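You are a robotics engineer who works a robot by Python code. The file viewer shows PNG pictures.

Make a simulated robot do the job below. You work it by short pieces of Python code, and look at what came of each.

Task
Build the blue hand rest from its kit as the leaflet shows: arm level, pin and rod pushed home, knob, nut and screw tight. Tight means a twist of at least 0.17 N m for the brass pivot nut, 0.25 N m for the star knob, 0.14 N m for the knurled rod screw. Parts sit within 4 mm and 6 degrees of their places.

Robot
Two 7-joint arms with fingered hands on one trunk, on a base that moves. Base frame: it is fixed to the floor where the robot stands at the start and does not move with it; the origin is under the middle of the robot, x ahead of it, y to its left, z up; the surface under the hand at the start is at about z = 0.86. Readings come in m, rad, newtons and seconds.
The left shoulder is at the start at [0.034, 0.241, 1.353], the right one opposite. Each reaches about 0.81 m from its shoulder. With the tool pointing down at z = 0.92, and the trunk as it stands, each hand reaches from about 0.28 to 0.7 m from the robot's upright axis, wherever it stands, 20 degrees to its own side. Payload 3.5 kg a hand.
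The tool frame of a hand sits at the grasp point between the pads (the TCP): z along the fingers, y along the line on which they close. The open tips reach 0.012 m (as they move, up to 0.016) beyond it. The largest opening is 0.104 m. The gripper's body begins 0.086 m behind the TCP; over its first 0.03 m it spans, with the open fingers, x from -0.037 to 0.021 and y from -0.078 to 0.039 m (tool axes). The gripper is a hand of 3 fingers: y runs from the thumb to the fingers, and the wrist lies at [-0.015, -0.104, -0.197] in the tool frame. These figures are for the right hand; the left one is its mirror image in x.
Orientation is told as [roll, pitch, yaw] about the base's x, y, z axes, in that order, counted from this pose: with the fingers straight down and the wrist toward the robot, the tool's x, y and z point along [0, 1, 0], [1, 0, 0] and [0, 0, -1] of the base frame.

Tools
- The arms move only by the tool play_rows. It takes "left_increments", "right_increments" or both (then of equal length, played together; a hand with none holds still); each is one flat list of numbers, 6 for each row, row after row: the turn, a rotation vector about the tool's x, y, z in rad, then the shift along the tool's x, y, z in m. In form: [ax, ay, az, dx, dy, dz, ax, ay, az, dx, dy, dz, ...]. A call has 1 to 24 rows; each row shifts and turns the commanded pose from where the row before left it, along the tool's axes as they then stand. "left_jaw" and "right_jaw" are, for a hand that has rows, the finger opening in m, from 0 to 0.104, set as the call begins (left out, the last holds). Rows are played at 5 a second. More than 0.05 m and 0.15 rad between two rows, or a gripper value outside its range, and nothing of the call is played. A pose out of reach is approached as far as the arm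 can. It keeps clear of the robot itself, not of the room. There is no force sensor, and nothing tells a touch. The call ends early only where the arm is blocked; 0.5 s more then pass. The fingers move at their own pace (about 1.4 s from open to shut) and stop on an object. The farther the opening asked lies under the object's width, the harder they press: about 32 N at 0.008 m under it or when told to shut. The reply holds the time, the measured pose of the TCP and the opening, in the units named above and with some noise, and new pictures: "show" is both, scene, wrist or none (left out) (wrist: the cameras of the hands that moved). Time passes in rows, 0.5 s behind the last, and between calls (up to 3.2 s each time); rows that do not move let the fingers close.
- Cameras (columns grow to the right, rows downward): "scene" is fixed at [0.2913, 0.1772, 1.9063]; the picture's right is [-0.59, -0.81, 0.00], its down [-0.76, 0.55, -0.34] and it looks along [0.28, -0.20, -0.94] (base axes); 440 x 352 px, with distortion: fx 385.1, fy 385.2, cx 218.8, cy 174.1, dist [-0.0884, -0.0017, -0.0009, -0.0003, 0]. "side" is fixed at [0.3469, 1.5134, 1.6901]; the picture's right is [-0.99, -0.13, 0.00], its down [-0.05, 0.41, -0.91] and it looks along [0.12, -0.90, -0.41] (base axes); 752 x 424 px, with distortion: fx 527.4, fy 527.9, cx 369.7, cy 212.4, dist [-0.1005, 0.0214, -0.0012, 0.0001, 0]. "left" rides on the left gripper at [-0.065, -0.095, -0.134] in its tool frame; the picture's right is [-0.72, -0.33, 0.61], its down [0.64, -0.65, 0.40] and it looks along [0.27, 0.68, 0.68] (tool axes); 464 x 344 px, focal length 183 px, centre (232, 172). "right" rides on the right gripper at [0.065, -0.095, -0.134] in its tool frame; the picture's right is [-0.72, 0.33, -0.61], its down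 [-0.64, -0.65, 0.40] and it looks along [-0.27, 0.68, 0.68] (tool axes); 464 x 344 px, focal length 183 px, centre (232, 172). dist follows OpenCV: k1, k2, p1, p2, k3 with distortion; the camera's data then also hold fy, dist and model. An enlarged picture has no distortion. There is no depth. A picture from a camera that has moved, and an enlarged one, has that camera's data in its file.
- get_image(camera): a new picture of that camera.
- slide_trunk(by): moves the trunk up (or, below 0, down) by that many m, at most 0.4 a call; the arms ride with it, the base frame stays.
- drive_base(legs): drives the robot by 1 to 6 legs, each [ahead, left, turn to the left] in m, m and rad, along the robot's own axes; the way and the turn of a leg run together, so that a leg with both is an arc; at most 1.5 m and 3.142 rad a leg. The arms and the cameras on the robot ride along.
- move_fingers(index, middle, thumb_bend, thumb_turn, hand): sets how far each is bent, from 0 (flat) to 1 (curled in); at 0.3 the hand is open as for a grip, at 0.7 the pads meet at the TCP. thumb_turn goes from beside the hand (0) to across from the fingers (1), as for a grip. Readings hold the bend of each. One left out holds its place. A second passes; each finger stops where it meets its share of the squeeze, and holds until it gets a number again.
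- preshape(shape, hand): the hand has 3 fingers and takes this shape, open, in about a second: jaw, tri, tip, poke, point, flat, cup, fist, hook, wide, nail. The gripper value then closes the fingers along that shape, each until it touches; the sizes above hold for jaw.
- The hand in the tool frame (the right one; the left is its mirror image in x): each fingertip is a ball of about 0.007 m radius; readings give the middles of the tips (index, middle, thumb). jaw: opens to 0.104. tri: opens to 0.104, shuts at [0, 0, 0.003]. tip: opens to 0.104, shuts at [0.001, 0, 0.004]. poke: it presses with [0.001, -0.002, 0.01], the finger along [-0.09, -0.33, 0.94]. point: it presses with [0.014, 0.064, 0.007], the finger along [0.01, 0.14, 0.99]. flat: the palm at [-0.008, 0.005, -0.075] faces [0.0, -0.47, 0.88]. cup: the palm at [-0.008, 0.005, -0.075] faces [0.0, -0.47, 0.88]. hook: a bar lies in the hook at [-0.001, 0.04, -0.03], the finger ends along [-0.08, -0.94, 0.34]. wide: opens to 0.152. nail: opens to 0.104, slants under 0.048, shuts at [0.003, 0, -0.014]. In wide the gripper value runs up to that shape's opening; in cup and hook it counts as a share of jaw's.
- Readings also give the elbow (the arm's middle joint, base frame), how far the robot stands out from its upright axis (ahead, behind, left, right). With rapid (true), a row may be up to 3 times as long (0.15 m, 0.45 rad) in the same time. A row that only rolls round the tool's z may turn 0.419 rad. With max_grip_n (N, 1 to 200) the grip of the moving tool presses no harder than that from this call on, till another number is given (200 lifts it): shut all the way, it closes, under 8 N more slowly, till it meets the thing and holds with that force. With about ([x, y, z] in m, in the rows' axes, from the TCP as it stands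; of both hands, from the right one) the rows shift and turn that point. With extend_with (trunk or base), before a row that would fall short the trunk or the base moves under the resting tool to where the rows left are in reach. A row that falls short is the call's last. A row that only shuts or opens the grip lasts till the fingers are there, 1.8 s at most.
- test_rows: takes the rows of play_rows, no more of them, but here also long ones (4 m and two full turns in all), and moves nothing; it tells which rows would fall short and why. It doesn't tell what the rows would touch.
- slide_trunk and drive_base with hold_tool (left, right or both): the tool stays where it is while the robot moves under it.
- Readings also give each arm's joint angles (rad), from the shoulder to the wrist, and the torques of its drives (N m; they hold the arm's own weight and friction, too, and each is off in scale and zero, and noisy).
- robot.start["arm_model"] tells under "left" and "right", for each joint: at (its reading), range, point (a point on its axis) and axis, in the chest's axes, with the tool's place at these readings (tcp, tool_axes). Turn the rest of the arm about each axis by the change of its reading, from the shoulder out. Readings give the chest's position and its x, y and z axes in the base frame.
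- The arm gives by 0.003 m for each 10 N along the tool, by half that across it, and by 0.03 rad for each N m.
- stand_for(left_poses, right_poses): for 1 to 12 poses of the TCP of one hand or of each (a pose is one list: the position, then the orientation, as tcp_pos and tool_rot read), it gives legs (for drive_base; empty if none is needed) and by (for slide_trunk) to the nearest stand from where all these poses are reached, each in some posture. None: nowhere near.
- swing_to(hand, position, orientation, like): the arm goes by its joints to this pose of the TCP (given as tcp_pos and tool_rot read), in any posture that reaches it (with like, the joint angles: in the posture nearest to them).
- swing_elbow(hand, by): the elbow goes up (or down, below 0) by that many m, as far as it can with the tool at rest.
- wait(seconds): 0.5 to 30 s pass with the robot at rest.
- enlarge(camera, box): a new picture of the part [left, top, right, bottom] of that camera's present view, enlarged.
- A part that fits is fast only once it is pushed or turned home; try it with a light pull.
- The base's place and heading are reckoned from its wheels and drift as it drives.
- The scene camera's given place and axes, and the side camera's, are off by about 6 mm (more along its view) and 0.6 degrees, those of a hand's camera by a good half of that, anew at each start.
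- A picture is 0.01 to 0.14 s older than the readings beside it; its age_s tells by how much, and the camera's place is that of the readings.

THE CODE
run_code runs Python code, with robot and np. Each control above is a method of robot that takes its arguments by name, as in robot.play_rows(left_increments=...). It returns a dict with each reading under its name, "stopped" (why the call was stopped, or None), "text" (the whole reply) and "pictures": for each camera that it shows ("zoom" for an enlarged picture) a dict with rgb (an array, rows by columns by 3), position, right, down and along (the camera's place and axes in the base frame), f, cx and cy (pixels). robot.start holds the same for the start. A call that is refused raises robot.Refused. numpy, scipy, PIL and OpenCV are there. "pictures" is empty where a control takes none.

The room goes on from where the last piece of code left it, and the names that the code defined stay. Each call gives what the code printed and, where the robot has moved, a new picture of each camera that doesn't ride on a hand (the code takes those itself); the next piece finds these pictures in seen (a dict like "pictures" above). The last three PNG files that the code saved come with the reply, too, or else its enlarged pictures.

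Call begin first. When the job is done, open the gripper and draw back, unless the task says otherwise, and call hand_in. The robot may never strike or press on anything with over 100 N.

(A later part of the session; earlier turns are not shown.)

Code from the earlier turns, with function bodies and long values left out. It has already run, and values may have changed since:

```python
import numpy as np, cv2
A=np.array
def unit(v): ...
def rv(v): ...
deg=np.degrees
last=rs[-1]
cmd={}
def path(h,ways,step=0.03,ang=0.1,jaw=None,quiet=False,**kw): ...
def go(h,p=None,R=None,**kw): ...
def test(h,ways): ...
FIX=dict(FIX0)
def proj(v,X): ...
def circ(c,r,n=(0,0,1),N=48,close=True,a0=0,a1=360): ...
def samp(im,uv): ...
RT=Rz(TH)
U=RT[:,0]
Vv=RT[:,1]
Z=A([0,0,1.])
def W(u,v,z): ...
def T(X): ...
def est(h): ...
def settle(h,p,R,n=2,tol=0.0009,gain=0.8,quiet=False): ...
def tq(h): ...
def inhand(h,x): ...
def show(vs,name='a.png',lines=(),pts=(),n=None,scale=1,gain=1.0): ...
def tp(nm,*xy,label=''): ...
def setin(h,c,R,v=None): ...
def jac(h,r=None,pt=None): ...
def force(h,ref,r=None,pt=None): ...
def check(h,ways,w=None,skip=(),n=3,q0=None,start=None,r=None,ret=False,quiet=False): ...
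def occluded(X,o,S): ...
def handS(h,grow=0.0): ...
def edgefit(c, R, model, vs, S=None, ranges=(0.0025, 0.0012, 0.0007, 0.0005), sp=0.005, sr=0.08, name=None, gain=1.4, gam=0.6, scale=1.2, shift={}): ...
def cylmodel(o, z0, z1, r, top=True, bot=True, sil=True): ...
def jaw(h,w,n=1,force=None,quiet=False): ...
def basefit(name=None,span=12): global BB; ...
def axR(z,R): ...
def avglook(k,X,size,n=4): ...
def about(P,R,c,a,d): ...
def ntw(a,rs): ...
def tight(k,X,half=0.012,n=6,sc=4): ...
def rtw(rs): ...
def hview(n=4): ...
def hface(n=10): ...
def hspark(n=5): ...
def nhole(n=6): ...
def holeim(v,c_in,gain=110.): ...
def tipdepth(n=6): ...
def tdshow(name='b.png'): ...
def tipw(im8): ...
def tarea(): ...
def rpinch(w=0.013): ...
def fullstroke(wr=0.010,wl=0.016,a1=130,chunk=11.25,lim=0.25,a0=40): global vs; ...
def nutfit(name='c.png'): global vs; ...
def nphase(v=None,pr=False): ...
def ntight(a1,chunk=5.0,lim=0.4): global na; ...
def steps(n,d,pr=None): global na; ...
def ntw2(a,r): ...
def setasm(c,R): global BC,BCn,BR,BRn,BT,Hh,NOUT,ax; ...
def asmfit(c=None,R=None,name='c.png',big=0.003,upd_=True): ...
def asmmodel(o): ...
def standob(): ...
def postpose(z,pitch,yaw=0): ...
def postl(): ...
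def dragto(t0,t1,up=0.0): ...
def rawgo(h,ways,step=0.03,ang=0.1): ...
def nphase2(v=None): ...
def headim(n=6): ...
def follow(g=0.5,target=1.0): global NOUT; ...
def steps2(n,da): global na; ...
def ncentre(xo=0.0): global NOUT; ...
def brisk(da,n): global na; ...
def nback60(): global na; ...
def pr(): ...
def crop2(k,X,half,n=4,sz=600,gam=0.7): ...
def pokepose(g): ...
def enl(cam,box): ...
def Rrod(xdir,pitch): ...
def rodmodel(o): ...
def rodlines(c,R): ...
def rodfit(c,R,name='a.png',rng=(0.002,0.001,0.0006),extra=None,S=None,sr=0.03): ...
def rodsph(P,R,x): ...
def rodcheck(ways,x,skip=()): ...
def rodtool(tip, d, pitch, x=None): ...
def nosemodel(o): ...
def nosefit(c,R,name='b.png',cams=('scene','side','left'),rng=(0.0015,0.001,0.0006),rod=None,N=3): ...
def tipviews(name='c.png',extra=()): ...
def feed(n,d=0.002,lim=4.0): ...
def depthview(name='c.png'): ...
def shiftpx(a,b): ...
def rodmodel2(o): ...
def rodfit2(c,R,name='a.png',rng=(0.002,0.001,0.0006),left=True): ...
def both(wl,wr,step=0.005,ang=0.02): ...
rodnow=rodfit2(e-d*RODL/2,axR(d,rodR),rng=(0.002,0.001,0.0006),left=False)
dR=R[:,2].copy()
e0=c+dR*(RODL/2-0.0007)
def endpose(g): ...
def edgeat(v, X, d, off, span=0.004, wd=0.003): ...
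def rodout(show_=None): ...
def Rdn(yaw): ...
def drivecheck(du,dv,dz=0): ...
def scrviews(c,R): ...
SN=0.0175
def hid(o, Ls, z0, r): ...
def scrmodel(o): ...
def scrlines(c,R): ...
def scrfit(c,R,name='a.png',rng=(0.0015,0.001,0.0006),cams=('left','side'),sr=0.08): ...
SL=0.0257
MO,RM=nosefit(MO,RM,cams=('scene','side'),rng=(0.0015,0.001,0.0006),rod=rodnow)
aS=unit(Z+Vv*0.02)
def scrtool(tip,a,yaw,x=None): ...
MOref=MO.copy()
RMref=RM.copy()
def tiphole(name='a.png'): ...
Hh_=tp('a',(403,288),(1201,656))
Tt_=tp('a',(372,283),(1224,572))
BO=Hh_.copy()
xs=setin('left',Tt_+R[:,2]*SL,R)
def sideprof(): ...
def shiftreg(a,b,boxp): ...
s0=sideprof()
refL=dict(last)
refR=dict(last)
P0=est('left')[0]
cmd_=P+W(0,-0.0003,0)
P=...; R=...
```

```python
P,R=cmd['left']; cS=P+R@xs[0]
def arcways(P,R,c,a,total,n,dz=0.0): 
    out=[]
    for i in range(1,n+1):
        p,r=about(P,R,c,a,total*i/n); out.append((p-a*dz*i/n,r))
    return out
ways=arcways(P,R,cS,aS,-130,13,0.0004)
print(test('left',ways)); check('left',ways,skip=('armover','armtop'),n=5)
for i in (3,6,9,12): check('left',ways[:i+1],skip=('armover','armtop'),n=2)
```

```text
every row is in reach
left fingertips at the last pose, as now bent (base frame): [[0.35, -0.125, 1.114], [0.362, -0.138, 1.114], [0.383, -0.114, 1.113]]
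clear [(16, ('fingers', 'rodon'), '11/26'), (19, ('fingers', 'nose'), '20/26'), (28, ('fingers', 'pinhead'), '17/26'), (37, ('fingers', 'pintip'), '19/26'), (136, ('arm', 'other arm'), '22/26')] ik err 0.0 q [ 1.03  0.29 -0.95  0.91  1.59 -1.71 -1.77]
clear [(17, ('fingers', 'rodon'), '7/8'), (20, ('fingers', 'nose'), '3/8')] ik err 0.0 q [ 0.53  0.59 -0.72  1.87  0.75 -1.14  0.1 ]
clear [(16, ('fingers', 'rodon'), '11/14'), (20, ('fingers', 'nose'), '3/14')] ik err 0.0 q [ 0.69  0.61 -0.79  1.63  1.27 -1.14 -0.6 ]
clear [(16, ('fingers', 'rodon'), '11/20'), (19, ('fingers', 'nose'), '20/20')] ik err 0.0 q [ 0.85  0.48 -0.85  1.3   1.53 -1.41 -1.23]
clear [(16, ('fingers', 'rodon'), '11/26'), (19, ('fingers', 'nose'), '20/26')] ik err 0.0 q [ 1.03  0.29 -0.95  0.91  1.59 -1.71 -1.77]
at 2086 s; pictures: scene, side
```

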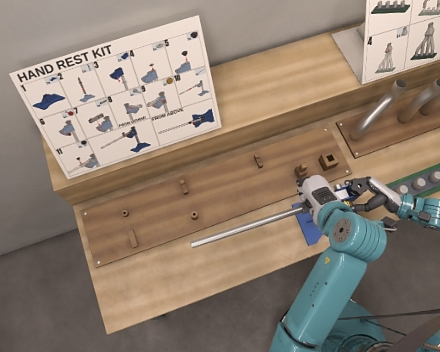

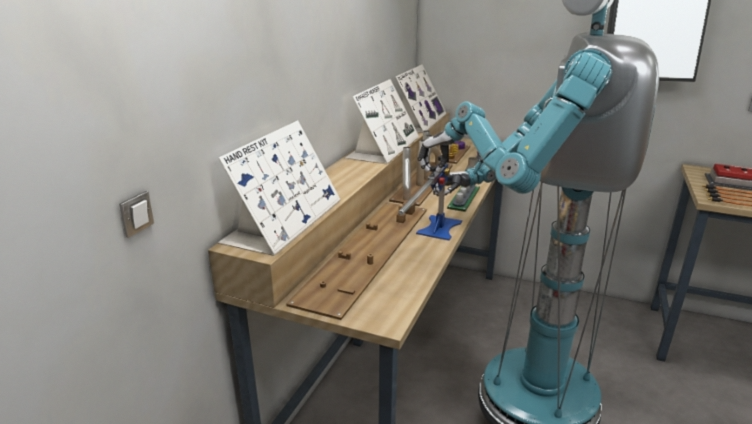

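```python
SLOG=[]
def turnS(total,step=8.0,dz=0.0,corr=0.6,pr=True,stop=None):
    # turns the left hand about the screw's axis; keeps the measured place of the point xs on its line
    global ya,cS
    n=int(round(abs(total)/step)); d=total/n; out=[]
    for i in range(n):
        P,R=cmd['left']; c=P+R@xs[0]; p,r=about(P,R,c,aS,d); cS=cS-aS*dz/n
        Pe,Re=est('left'); e=cS-(Pe+Re@xs[0]); e=np.clip(e,-0.0015,0.0015)
        path('left',[(p+corr*e-aS*dz/n*(1-corr),r)],ang=0.149,quiet=True); ya+=d; out.append((ya,last))
        if pr:
            bb=shiftreg(s0,sideprof(),(80,440,480,590)); Pe,Re=est('left')
            print(round(ya),'err',(T(Pe+Re@xs[0]-cS)*1000).round(1),'nose',bb[0].round(1),round(float(bb[1]),2),'t7',round(float(tq('left')[6]),3),'FR',force('right',refR).round(1))
        if stop and stop(): break
    return out
ya=0.0; Pe,Re=est('left'); cS=Pe+Re@xs[0]; print(T(cS),T(BO+aS*0.022)); cS=BO+aS*((cS-BO)@aS)
SLOG.append(turnS(-64,8,0.0003)); vv=tiphole()
```

```text
[ 0.3817 -0.0243  1.1195] [ 0.3809 -0.0241  1.1201]
-8 err [ 0.8  0.1 -0.3] nose [1.3 0.1] 0.99 t7 -0.01 FR [ 1.7  1.  -1.1]
-16 err [ 0.7 -0.5  0.5] nose [1.4 0.1] 0.99 t7 -0.06 FR [ 1.4  0.4 -0.8]
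-24 err [0.5 0.6 0.4] nose [1.8 0.3] 0.98 t7 -0.06 FR [ 1.5 -0.2 -0.7]
-32 err [ 0.1  0.5 -0.1] nose [2.  0.2] 0.98 t7 -0.04 FR [ 1.6 -0.1 -0.6]
-40 err [ 0.1  0.3 -0. ] nose [2.1 0.2] 0.97 t7 -0.05 FR [ 1.8  0.  -0.6]
-48 err [-0.2  0.6 -0.7] nose [2.  0.3] 0.95 t7 -0.03 FR [ 2.1 -0.1 -0.9]
-56 err [-0.3  0.4 -0.9] nose [2.1 0.3] 0.94 t7 -0.03 FR [ 1.8 -0.1 -0.6]
-64 err [-0.1 -0.8 -0.9] nose [1.5 0.1] 0.92 t7 -0.01 FR [ 1.6 -0.3 -0.8]
at 2091 s; pictures: scene, side, a.png
```

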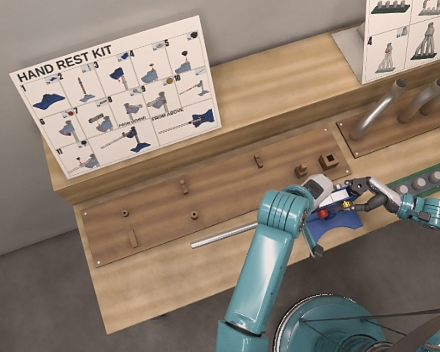

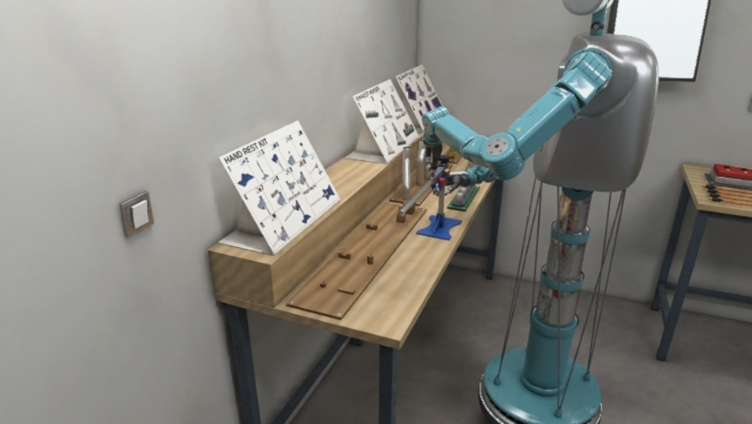

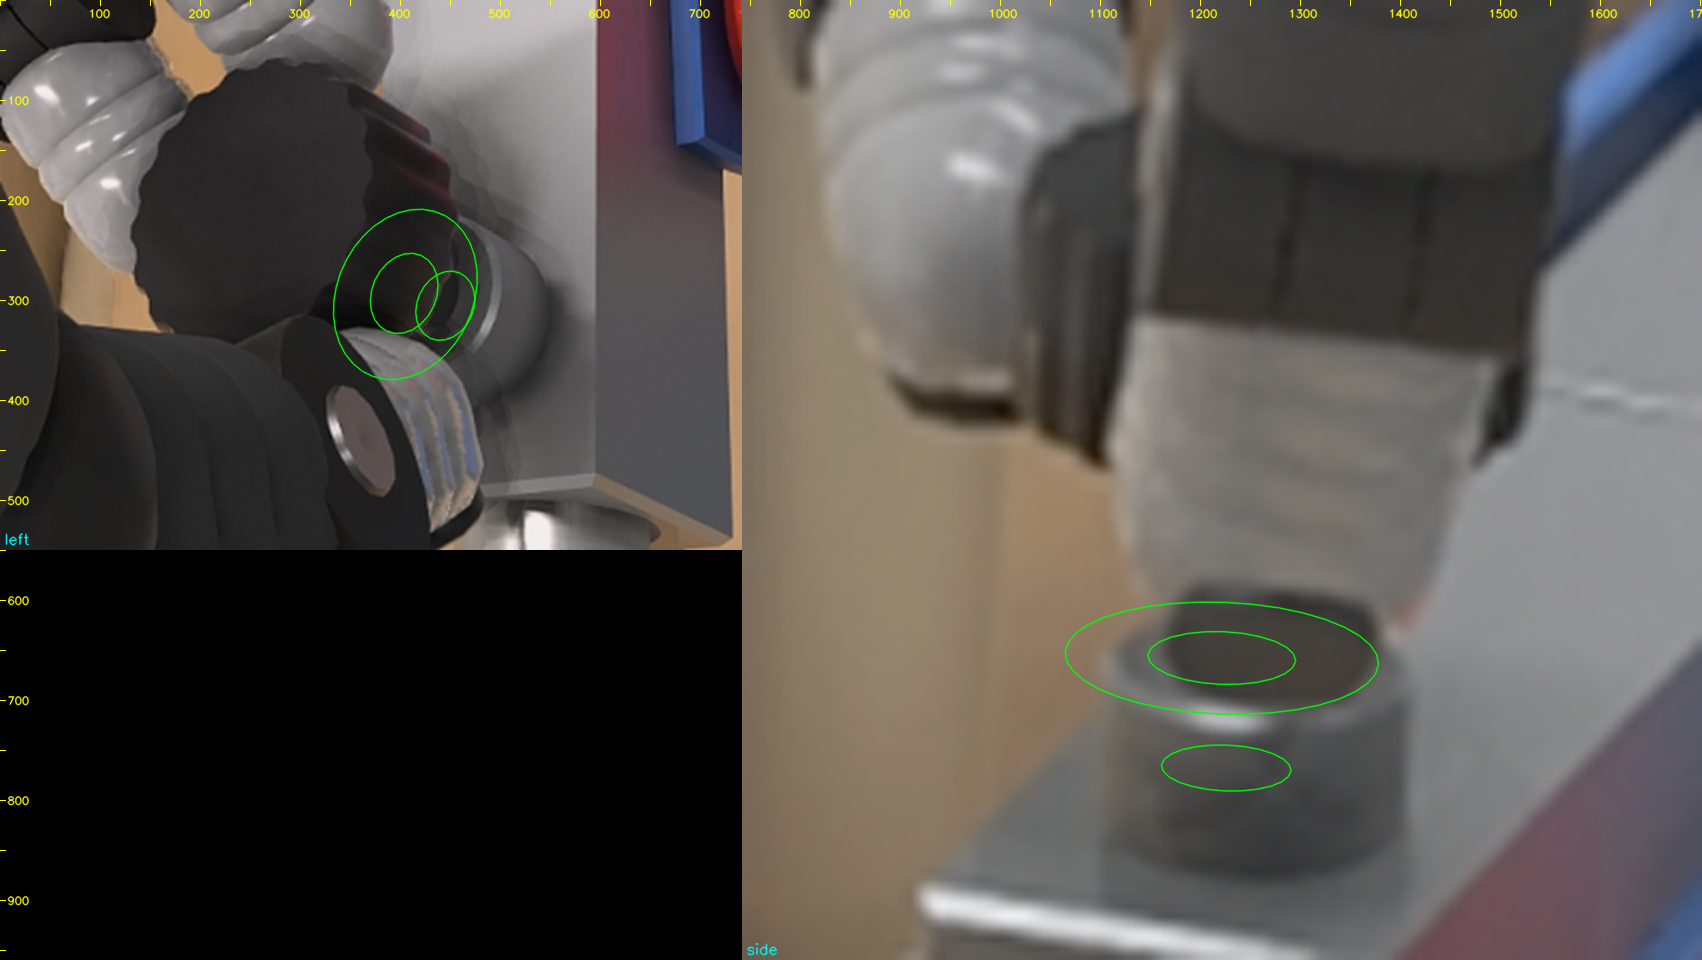

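```python
cS=cS+U*0.0009
SLOG.append(turnS(-64,8,0.0003))
jaw('left',0.024); jaw('left',0.034)
def scrnow(name='a.png',c=None):
    c=inhand('left',xs)[0] if c is None else c
    vv={'left':avglook('left',c-aS*0.012,0.05,3),'side':crop2('side',c-aS*0.015,0.028,3,500)}
    X=c-aS*0.005
    if not occluded(X[None],FIX['scene'][0],handS('left'))[0]: vv['scene']=crop2('scene',X,0.028,3,500)
    show(vv,name,lines=scrlines(c,axR(aS,RT))[:2],scale=1.3); return vv
vv=scrnow()
```

```text
-72 err [-1.9 -0.5 -0.7] nose [2. 0.] 0.88 t7 0.0 FR [ 1.5 -0.5 -0.5]
-80 err [ 0.2 -0.6 -0.4] nose [0.8 0.2] 0.81 t7 0.05 FR [ 0.3 -0.7 -0.2]
-88 err [-0.  -0.9  0.8] nose [1.  0.1] 0.79 t7 0.01 FR [ 1.  -0.3 -0.7]
-96 err [-0.6 -0.4  0.7] nose [1.3 0.4] 0.74 t7 0.04 FR [ 0.1 -0.8  0.5]
-104 err [-0.1 -0.5  0.5] nose [1.5 0.4] 0.7 t7 0.04 FR [ 0.1 -0.4  0.8]
-112 err [-0.6  0.6  0.7] nose [1.5 0.4] 0.69 t7 -0.04 FR [-0.3 -1.   1.1]
-120 err [-0.1 -0.5 -0.4] nose [1.3 0.4] 0.63 t7 0.01 FR [-0.5 -0.7  1. ]
-128 err [-0.2 -0.4  0.1] nose [0.9 0.5] 0.63 t7 0.04 FR [ 0.7 -0.4  0. ]
left tri w 0.0235 tips [[-9.3, 22.0, 3.8], [8.6, 17.6, 3.8], [0.2, -16.9, 3.1]] [0.59, 0.62, 0.62, 1.0]
left cmd off record by mm [ 1.6 -0.8  0.3] deg [ 0.1  -0.08  0.25]
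left tri w 0.0356 tips [[-8.8, 24.4, 4.6], [8.3, 23.8, 4.2], [-0.5, -25.2, 2.6]] [0.57, 0.57, 0.56, 1.0]
at 2099 s; pictures: scene, side, a.png
```

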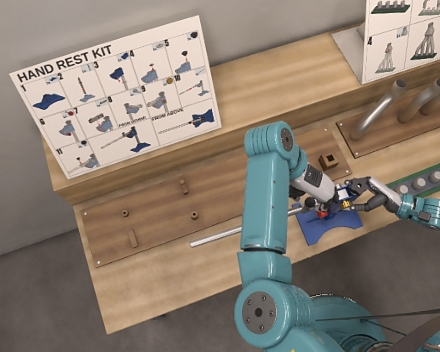

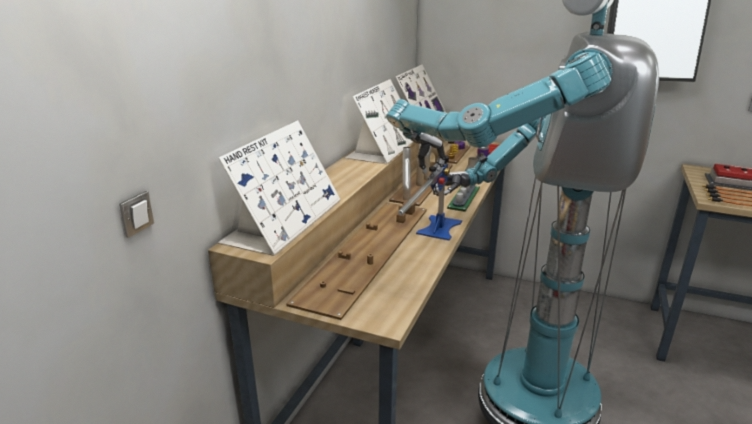

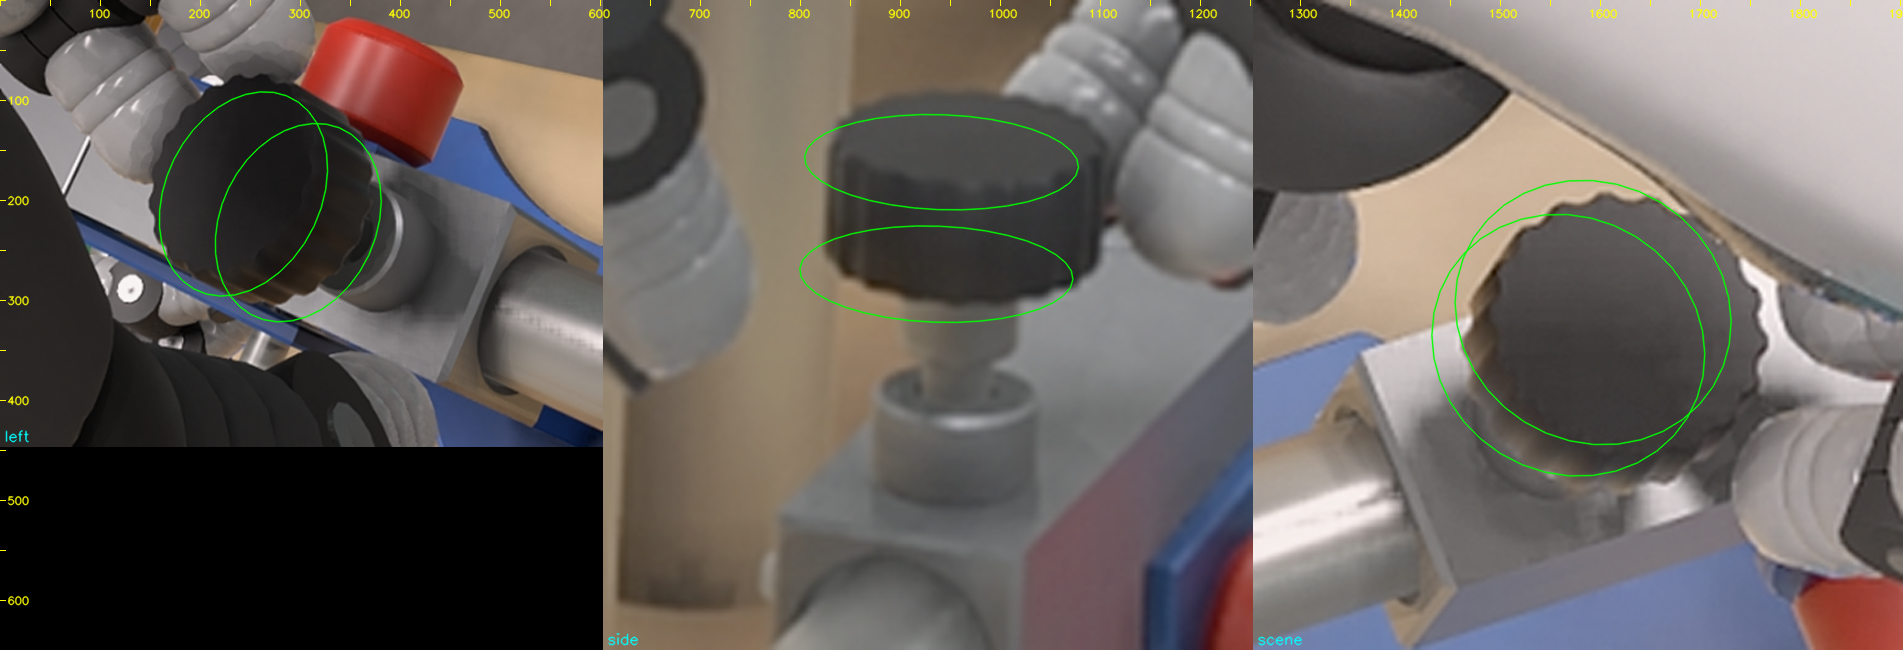

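```python
def scrmodel2(o):
    out=cylmodel(o,-0.0100,0,0.0114)
    out+=hid(o,cylmodel(o,-SN,-0.010,0.005,top=False,bot=False),-0.010,0.012)
    return [L for L in out if len(L)>1]
def sfit(c,name='a.png',rng=(0.0015,0.001,0.0006),cams=('left','side','scene'),sr=0.003):
    S=handS('left',-0.001); vv={}
    for k in cams:
        if k in FIX:
            if k=='scene' and occluded(c[None],FIX[k][0],S)[0]: continue
            vv[k]=crop2(k,c-aS*0.013,0.028,2,500)
        else: vv[k]=avglook(k,c-aS*0.012,0.05,2)
    c,R=edgefit(c,axR(aS,RT),scrmodel2,vv,S,ranges=rng,sp=0.002,sr=sr,name=name,scale=1.3)
    x=setin('left',c,R); print('screw',T(c).round(4),'axis',deg(T(R[:,2]))[:2].round(1),'in hand',(x[0]*1000).round(1)); return c
cT=sfit(inhand('left',xs)[0]+W(-0.002,-0.0005,0.0015),sr=0.03)
xs=(A([0,0.0013,-0.002]),np.diag([1.,-1,-1]))
def spose(yaw,c=None):
    Rn=Rdn(yaw); Rn=rv(np.cross(Z,aS))@Rn; return (cT if c is None else c)-Rn@xs[0],Rn
jaw('left',0.038)
ways=[spose(y) for y in np.arange(-128,9,8)]
print(test('left',ways[::2])); check('left',ways,skip=('armover','armtop'))
```

```text
screw [ 0.3802 -0.0237  1.1205] axis [-0.7  1.6] in hand [-1.8  6.4 -4. ]
left tri w 0.038 tips [[-9.0, 25.0, 3.9], [8.7, 26.2, 3.7], [-0.4, -25.8, 2.9]] [0.55, 0.55, 0.55, 1.0]
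left cmd off record by mm [-0.9 -0.1  0.2] deg [ 0.01 -0.08  0.08]
every row is in reach
left fingertips at the last pose, as now bent (base frame): [[0.385, -0.139, 1.115], [0.39, -0.122, 1.114], [0.338, -0.117, 1.116]]
clear [(20, ('fingers', 'rodon'), '1/35'), (22, ('fingers', 'nose'), '1/35'), (29, ('fingers', 'pinhead'), '1/35')] ik err 0.0 q [ 0.49  0.35 -0.76  1.93  0.09 -1.63  0.94]
at 2100 s; pictures: scene, side, a.png
```

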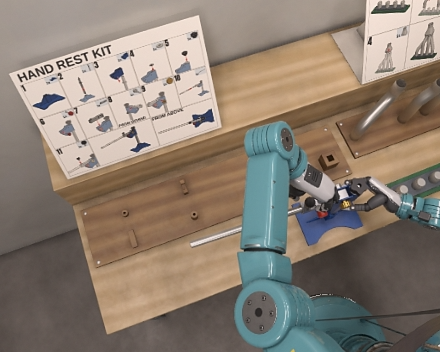

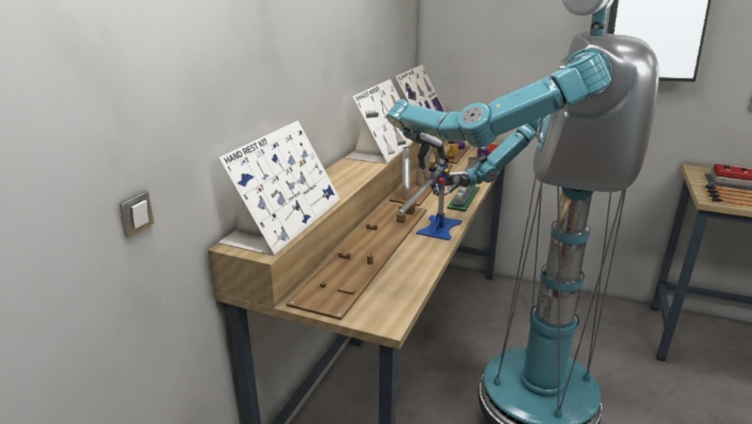

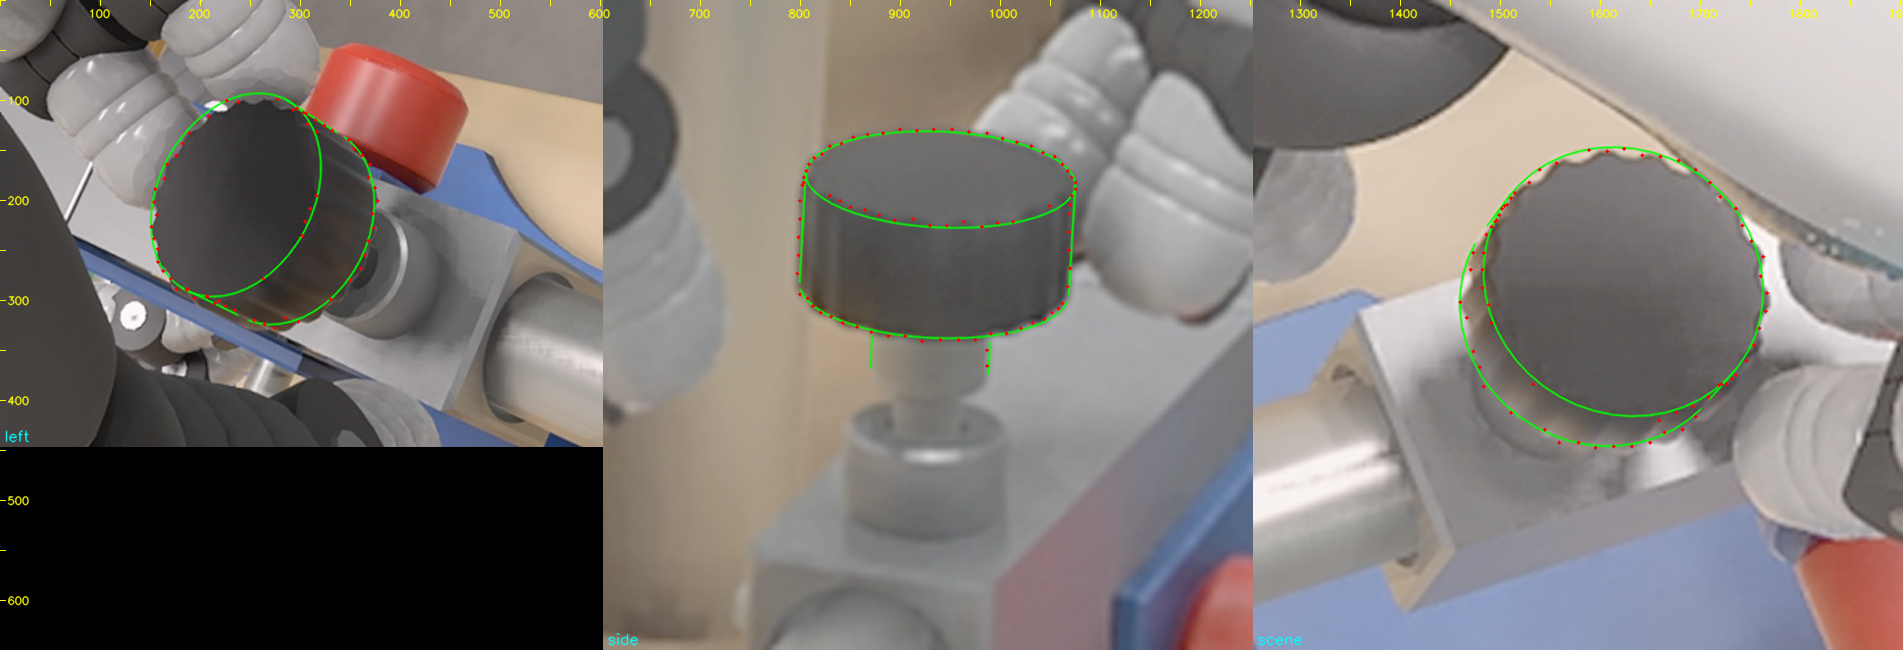

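```python
aS=unit(Z+Vv*0.026)
def back(to=8,frm=None):
    global ya
    frm=ya if frm is None else frm
    path('left',[spose(y) for y in np.linspace(frm,to,int(abs(to-frm)/8)+1)],ang=0.149,quiet=True); ya=float(to); settle('left',*spose(to),quiet=True)
back(8); cS=cT.copy()
cT=sfit(cT,'a.png')
dry=turnS(-136,8,0,pr=False)
ang_=A([a for a,r in dry]); TQ_=A([r['left_joint torques'] for a,r in dry]); PDS=np.polyfit(ang_,TQ_,3)
print((TQ_-A([np.polyval(PDS,a) for a in ang_])).std(0).round(3)); print(TQ_[:,6])
cT2=sfit(cT,'b.png')
back(8)
```

```text
screw [ 0.3806 -0.0243  1.1202] axis [0.2 1.9] in hand [-0.4  1.4 -1.9]
[0.226 0.238 0.174 0.232 0.077 0.064 0.033]
[ 0.02 -0.03 -0.04  0.07  0.03 -0.02  0.   -0.04 -0.03  0.05  0.04  0.   -0.01 -0.04 -0.01  0.    0.03]
screw [ 0.3802 -0.0239  1.1204] axis [0.1 1.6] in hand [-0.2  1.4 -2.3]
at 2122 s; pictures: scene, side, a.png, b.png
```

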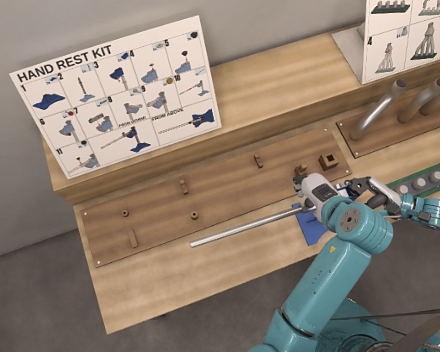

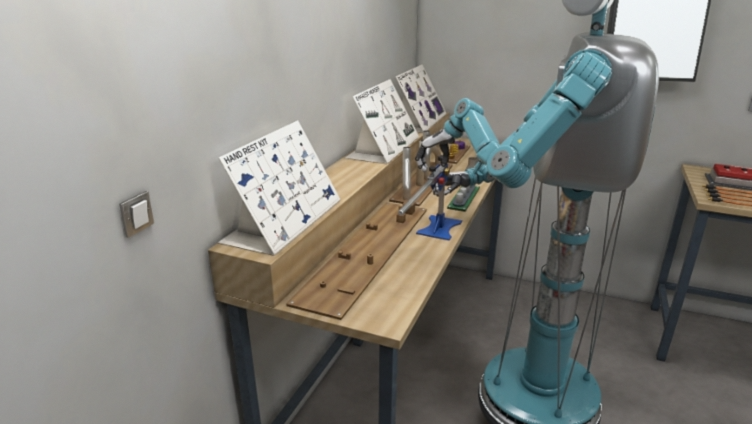

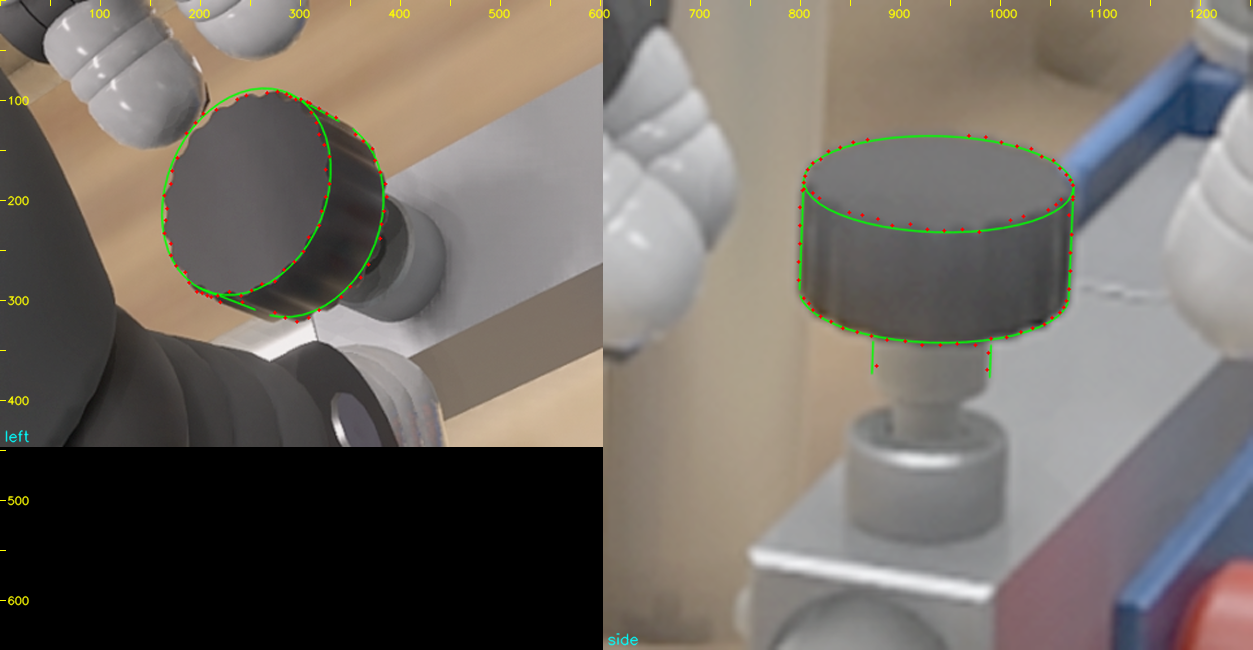

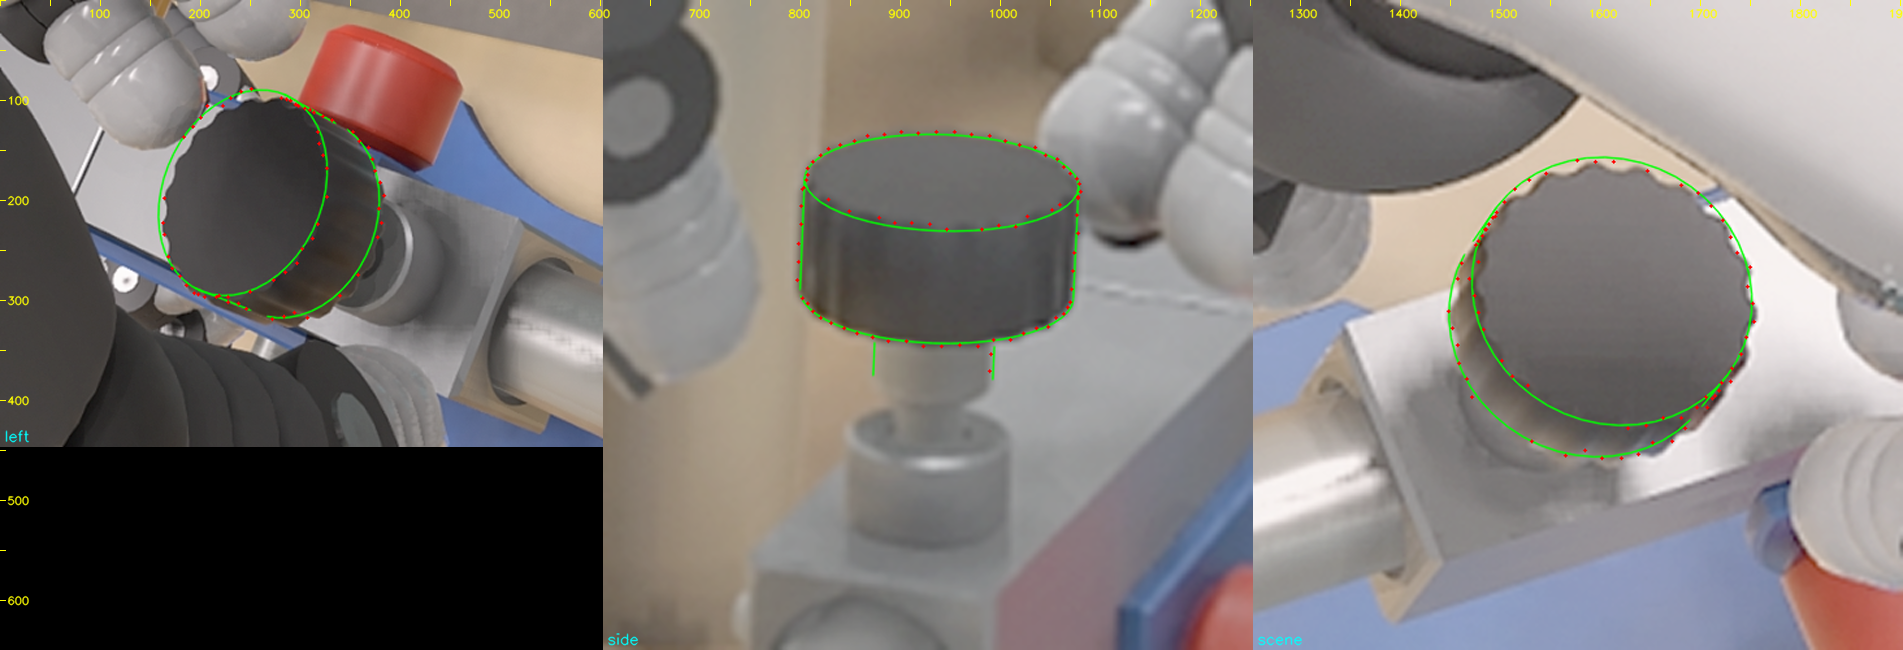

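```python
def stw(a,r):
    d=A(r['left_joint torques'])-np.polyval(PDS,a); J=jac('left',r,cT-aS*0.005); Q=axR(aS,RT); s=A([0.3,0.3,0.2,0.25,0.10,0.09,0.03]); Jt=np.c_[J[:,:3]@Q,J[:,3:]@Q]
    x=np.linalg.lstsq(np.r_[Jt/s[:,None],np.diag([1/4]*3+[1/0.05,1/0.05,1/2.0])],np.r_[d/s,np.zeros(6)],rcond=None)[0]
    return x[:3].round(1),round(float(-x[5]),2),round(float(-d[6]/Jt[6,5]),2)
def subshift(a,b,boxp):
    x0,y0,x1,y1=boxp; g=lambda v: cv2.GaussianBlur(v['rgb'].astype(np.float32).mean(2),(0,0),2)
    G=lambda v: np.hypot(*np.gradient(g(v))).astype(np.float32)
    r=cv2.matchTemplate(G(b),G(a)[y0:y1,x0:x1],cv2.TM_CCOEFF_NORMED); iy,ix=np.unravel_index(r.argmax(),r.shape)
    return A([ix-x0,iy-y0])/13.64,r.max()
XS_=BO+Z*0.010
def sgap():
    s1=crop2('side',XS_,0.022,3,600); h=subshift(sg0,s1,(150,60,470,270)); b=subshift(sg0,s1,(90,440,440,590)); sgap.last=s1
    return round(float((h[0][1]-b[0][1])/0.92),2),b[0].round(1),round(float(min(h[1],b[1])),2)
sg0=crop2('side',XS_,0.022,4,600); STOT=128
def stroke(w=0.0185,lim=0.13,total=-136,press=0.0005):
    global cS,cT,STOT
    cS=cT-aS*press
    jaw('left',0.024,quiet=True); jaw('left',w,quiet=True); hist=[]
    def stop():
        hist.append(stw(ya,last)); return len(hist)>1 and (hist[-1][1]+hist[-2][1])/2>lim
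    y0=ya; SLOG.append(turnS(total,8,0.0004,pr=False,stop=stop)); STOT+=y0-ya
    print('twist',[h[1] for h in hist]); print('  Fz',[float(h[0][2]) for h in hist[::2]],'Fxy',np.mean([h[0][:2] for h in hist],0).round(1),'w',last['left_width'])
    full=abs(ya-y0-total)<1
    jaw('left',0.025,quiet=True); jaw('left',0.038,quiet=True); back(8)
    cT=sfit(cT,'a.png'); print('total',STOT,'sunk',sgap()); return full
for k in range(3):
    if not stroke(): break
show({'0':sg0,'now':sgap.last},'b.png')
```

```text
twist [0.01, -0.02, 0.01, 0.03, -0.06, 0.04, 0.01, -0.01, 0.0, -0.05, 0.04, -0.02, -0.02, 0.01, -0.06, -0.05, -0.04]
  Fz [-3.5, -2.2, 0.4, 0.2, 1.1, 0.4, 0.3, -0.7, -0.2] Fxy [-0.1  0.7] w 0.0169
screw [ 0.3804 -0.0244  1.1203] axis [1.2 2.2] in hand [ 0.2  1.  -1.4]
total 264.0 sunk (0.16, array([0.7, 0. ]), 0.91)
twist [0.05, -0.02, -0.02, 0.04, 0.04, -0.02, 0.04, -0.05, 0.01, -0.03, -0.05, 0.01, -0.03, -0.02, -0.05, -0.07, 0.05]
  Fz [-2.3, -0.8, 0.7, 0.5, 0.7, 0.5, 0.3, -0.2, 0.7] Fxy [-0.   0.2] w 0.0161
screw [ 0.3799 -0.0242  1.12  ] axis [0.2 1.7] in hand [-0.4  1.4 -1.2]
total 400.0 sunk (0.4, array([0.7, 0. ]), 0.89)
twist [-0.01, 0.04, 0.03, -0.0, 0.05, 0.02, -0.06, -0.09, 0.04, -0.07, 0.02, -0.02, 0.02, 0.05, 0.06, 0.03, -0.04]
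  Fz [-2.3, -2.5, -1.7, -1.0, 0.7, -0.6, 0.4, 0.4, -0.3] Fxy [0.3 0.1] w 0.0181
screw [ 0.3803 -0.0244  1.1197] axis [1.3 2. ] in hand [-0.4  1.2 -2. ]
total 536.0 sunk (0.56, array([0.6, 0.1]), 0.86)
at 2186 s; pictures: scene, side, a.png, b.png
```

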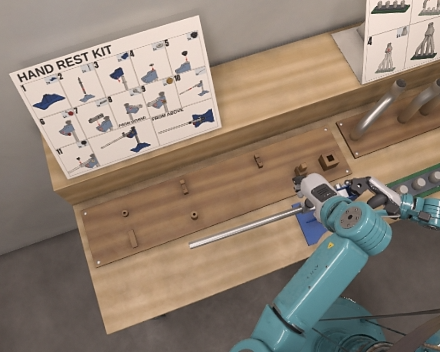

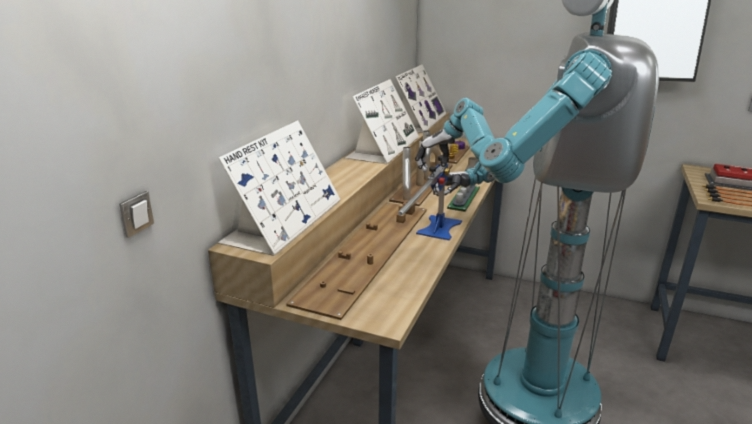

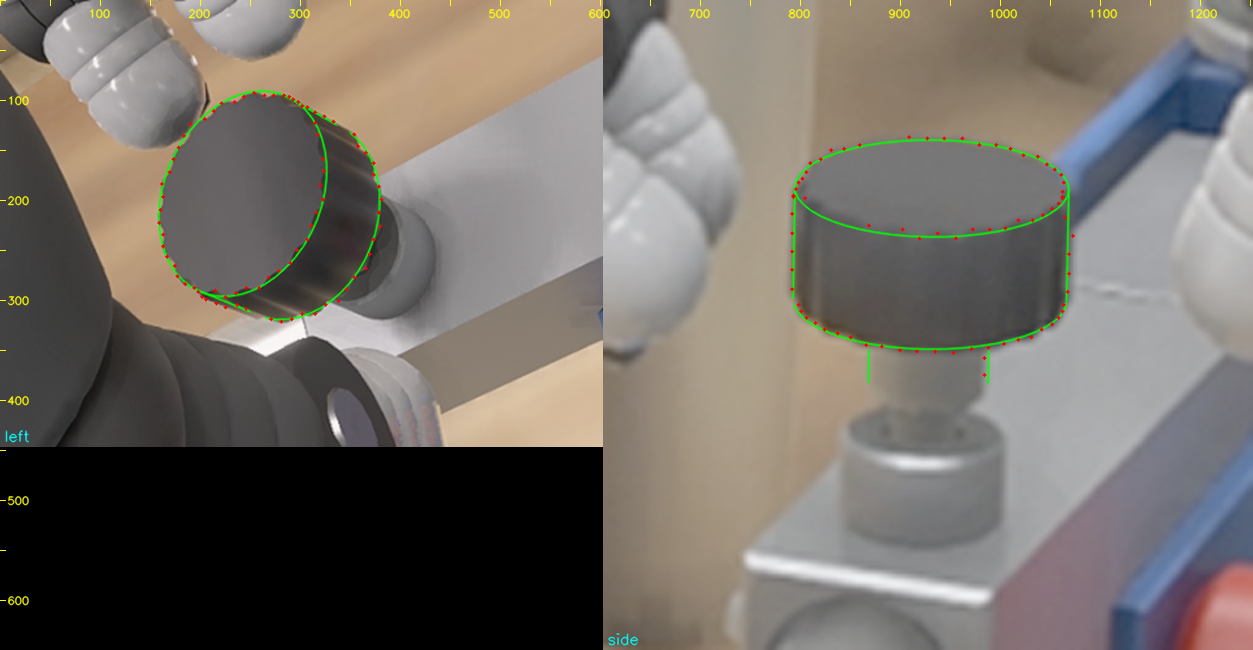

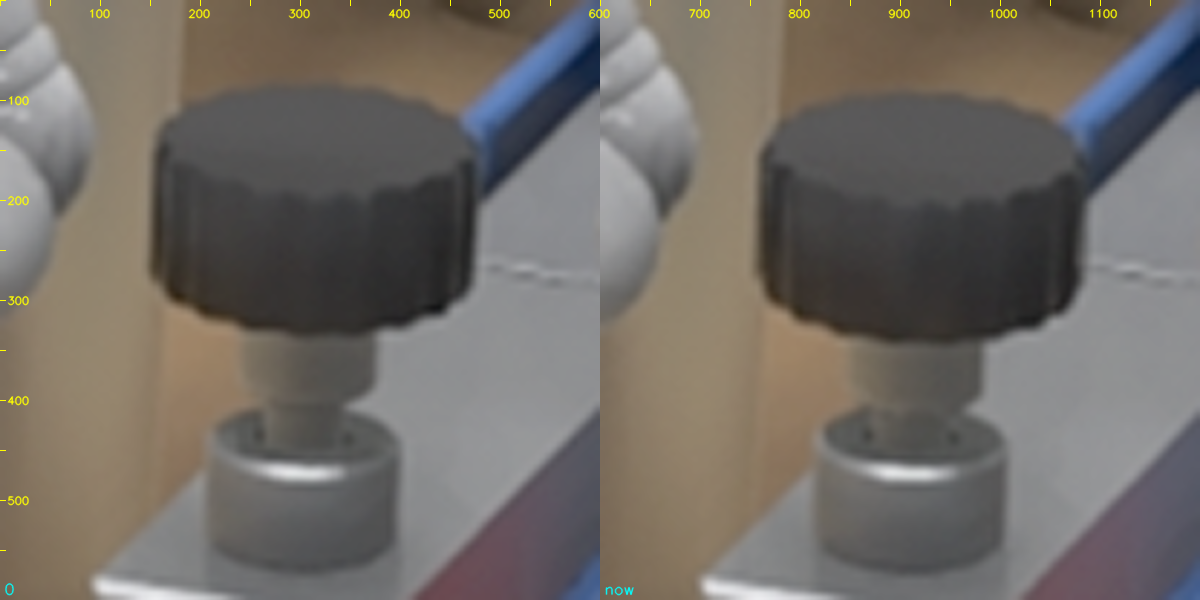

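```python
jaw('left',0.024,quiet=True); jaw('left',0.0185,quiet=True); refL=dict(last); a0=crop2('side',XS_,0.022,3,600)
for i in range(3):
    P,R=cmd['left']; go('left',P+aS*0.001,quiet=True); a1=crop2('side',XS_,0.022,3,600)
    print('head',subshift(a0,a1,(230,60,400,340))[0].round(2),'boss',subshift(a0,a1,(90,440,440,590))[0].round(2),force('left',refL).round(1))
P,R=cmd['left']; go('left',P-aS*0.003,quiet=True)
jaw('left',0.025,quiet=True); jaw('left',0.038,quiet=True); settle('left',*spose(8),quiet=True); print(sgap())
def rodend():
    c,R=rodnow; X=e0+Z*0.005; a=crop2('scene',X,0.025,3,500)
    # follow the rod sideways: pick the brightest line across it
    ts=np.arange(-0.012,0.012,0.0002); pr=samp(a['rgb'].astype(np.float32).min(2),proj(a,X-dR*0.010+np.outer(ts,RMref[:,0]))); off=(ts*(pr>pr.max()-12)).sum()/(pr>pr.max()-12).sum()
    return round(float(edgeat(a,X+RMref[:,0]*off,dR,RMref[:,0],wd=0.002)),2),round(off*1000,1)
print('rod end',rodend())
show({'a':a0,'b':a1},'b.png')
```

```text
head [0.07 0.07] boss [0.07 0.07] [-0.3 -0.1  0. ]
head [ 0.37 -0.15] boss [ 0.37 -0.15] [-0.4 -1.   1.5]
head [ 0.07 -0.22] boss [ 0.07 -0.22] [-0.6 -0.5  2.6]
(0.56, array([0.4, 0. ]), 0.86)
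rod end (3.75, np.float64(-0.8))
at 2195 s; pictures: scene, side, b.png
```

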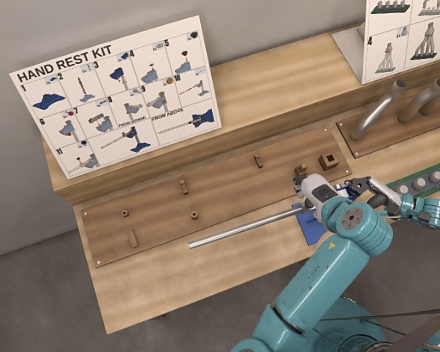

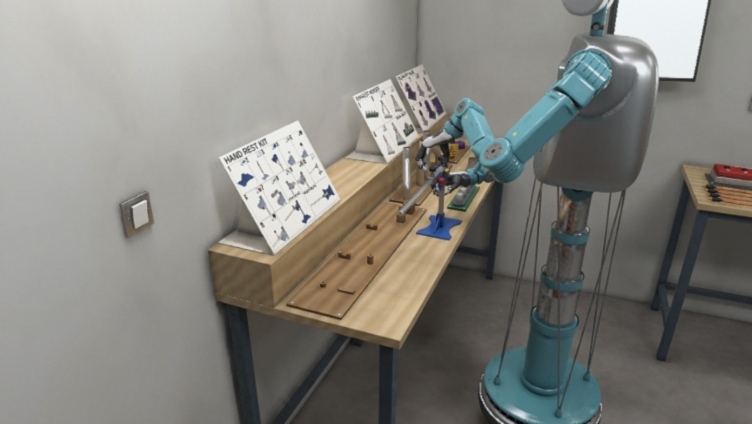

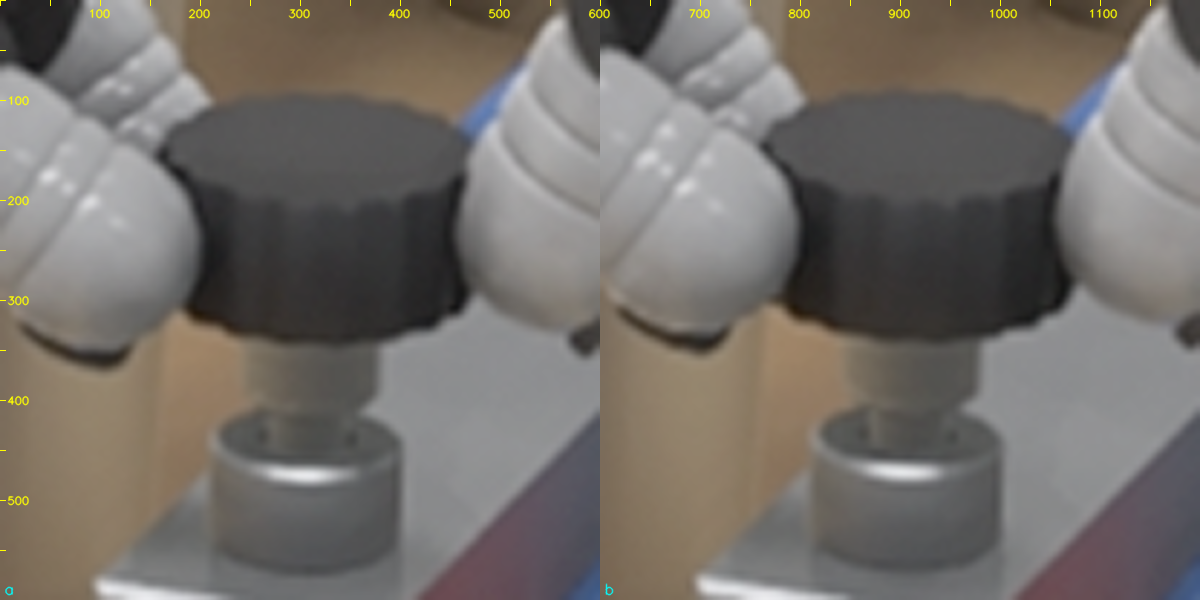

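```python
X=e0+Z*0.005
vv={'scene':crop2('scene',X,0.025,3,500),'side':crop2('side',e0,0.025,3,500),'m':crop2('side',MO,0.025,3,500)}
show(vv,'a.png',lines=[circ(e0-dR*0.0005,0.008,dR,24),circ(MOref,0.009,dR,24)])
basefit(span=2)
```

```text
base [ 0.3747 -0.1426  0.8563] turn -1.73
at 2195 s; pictures: a.png
```

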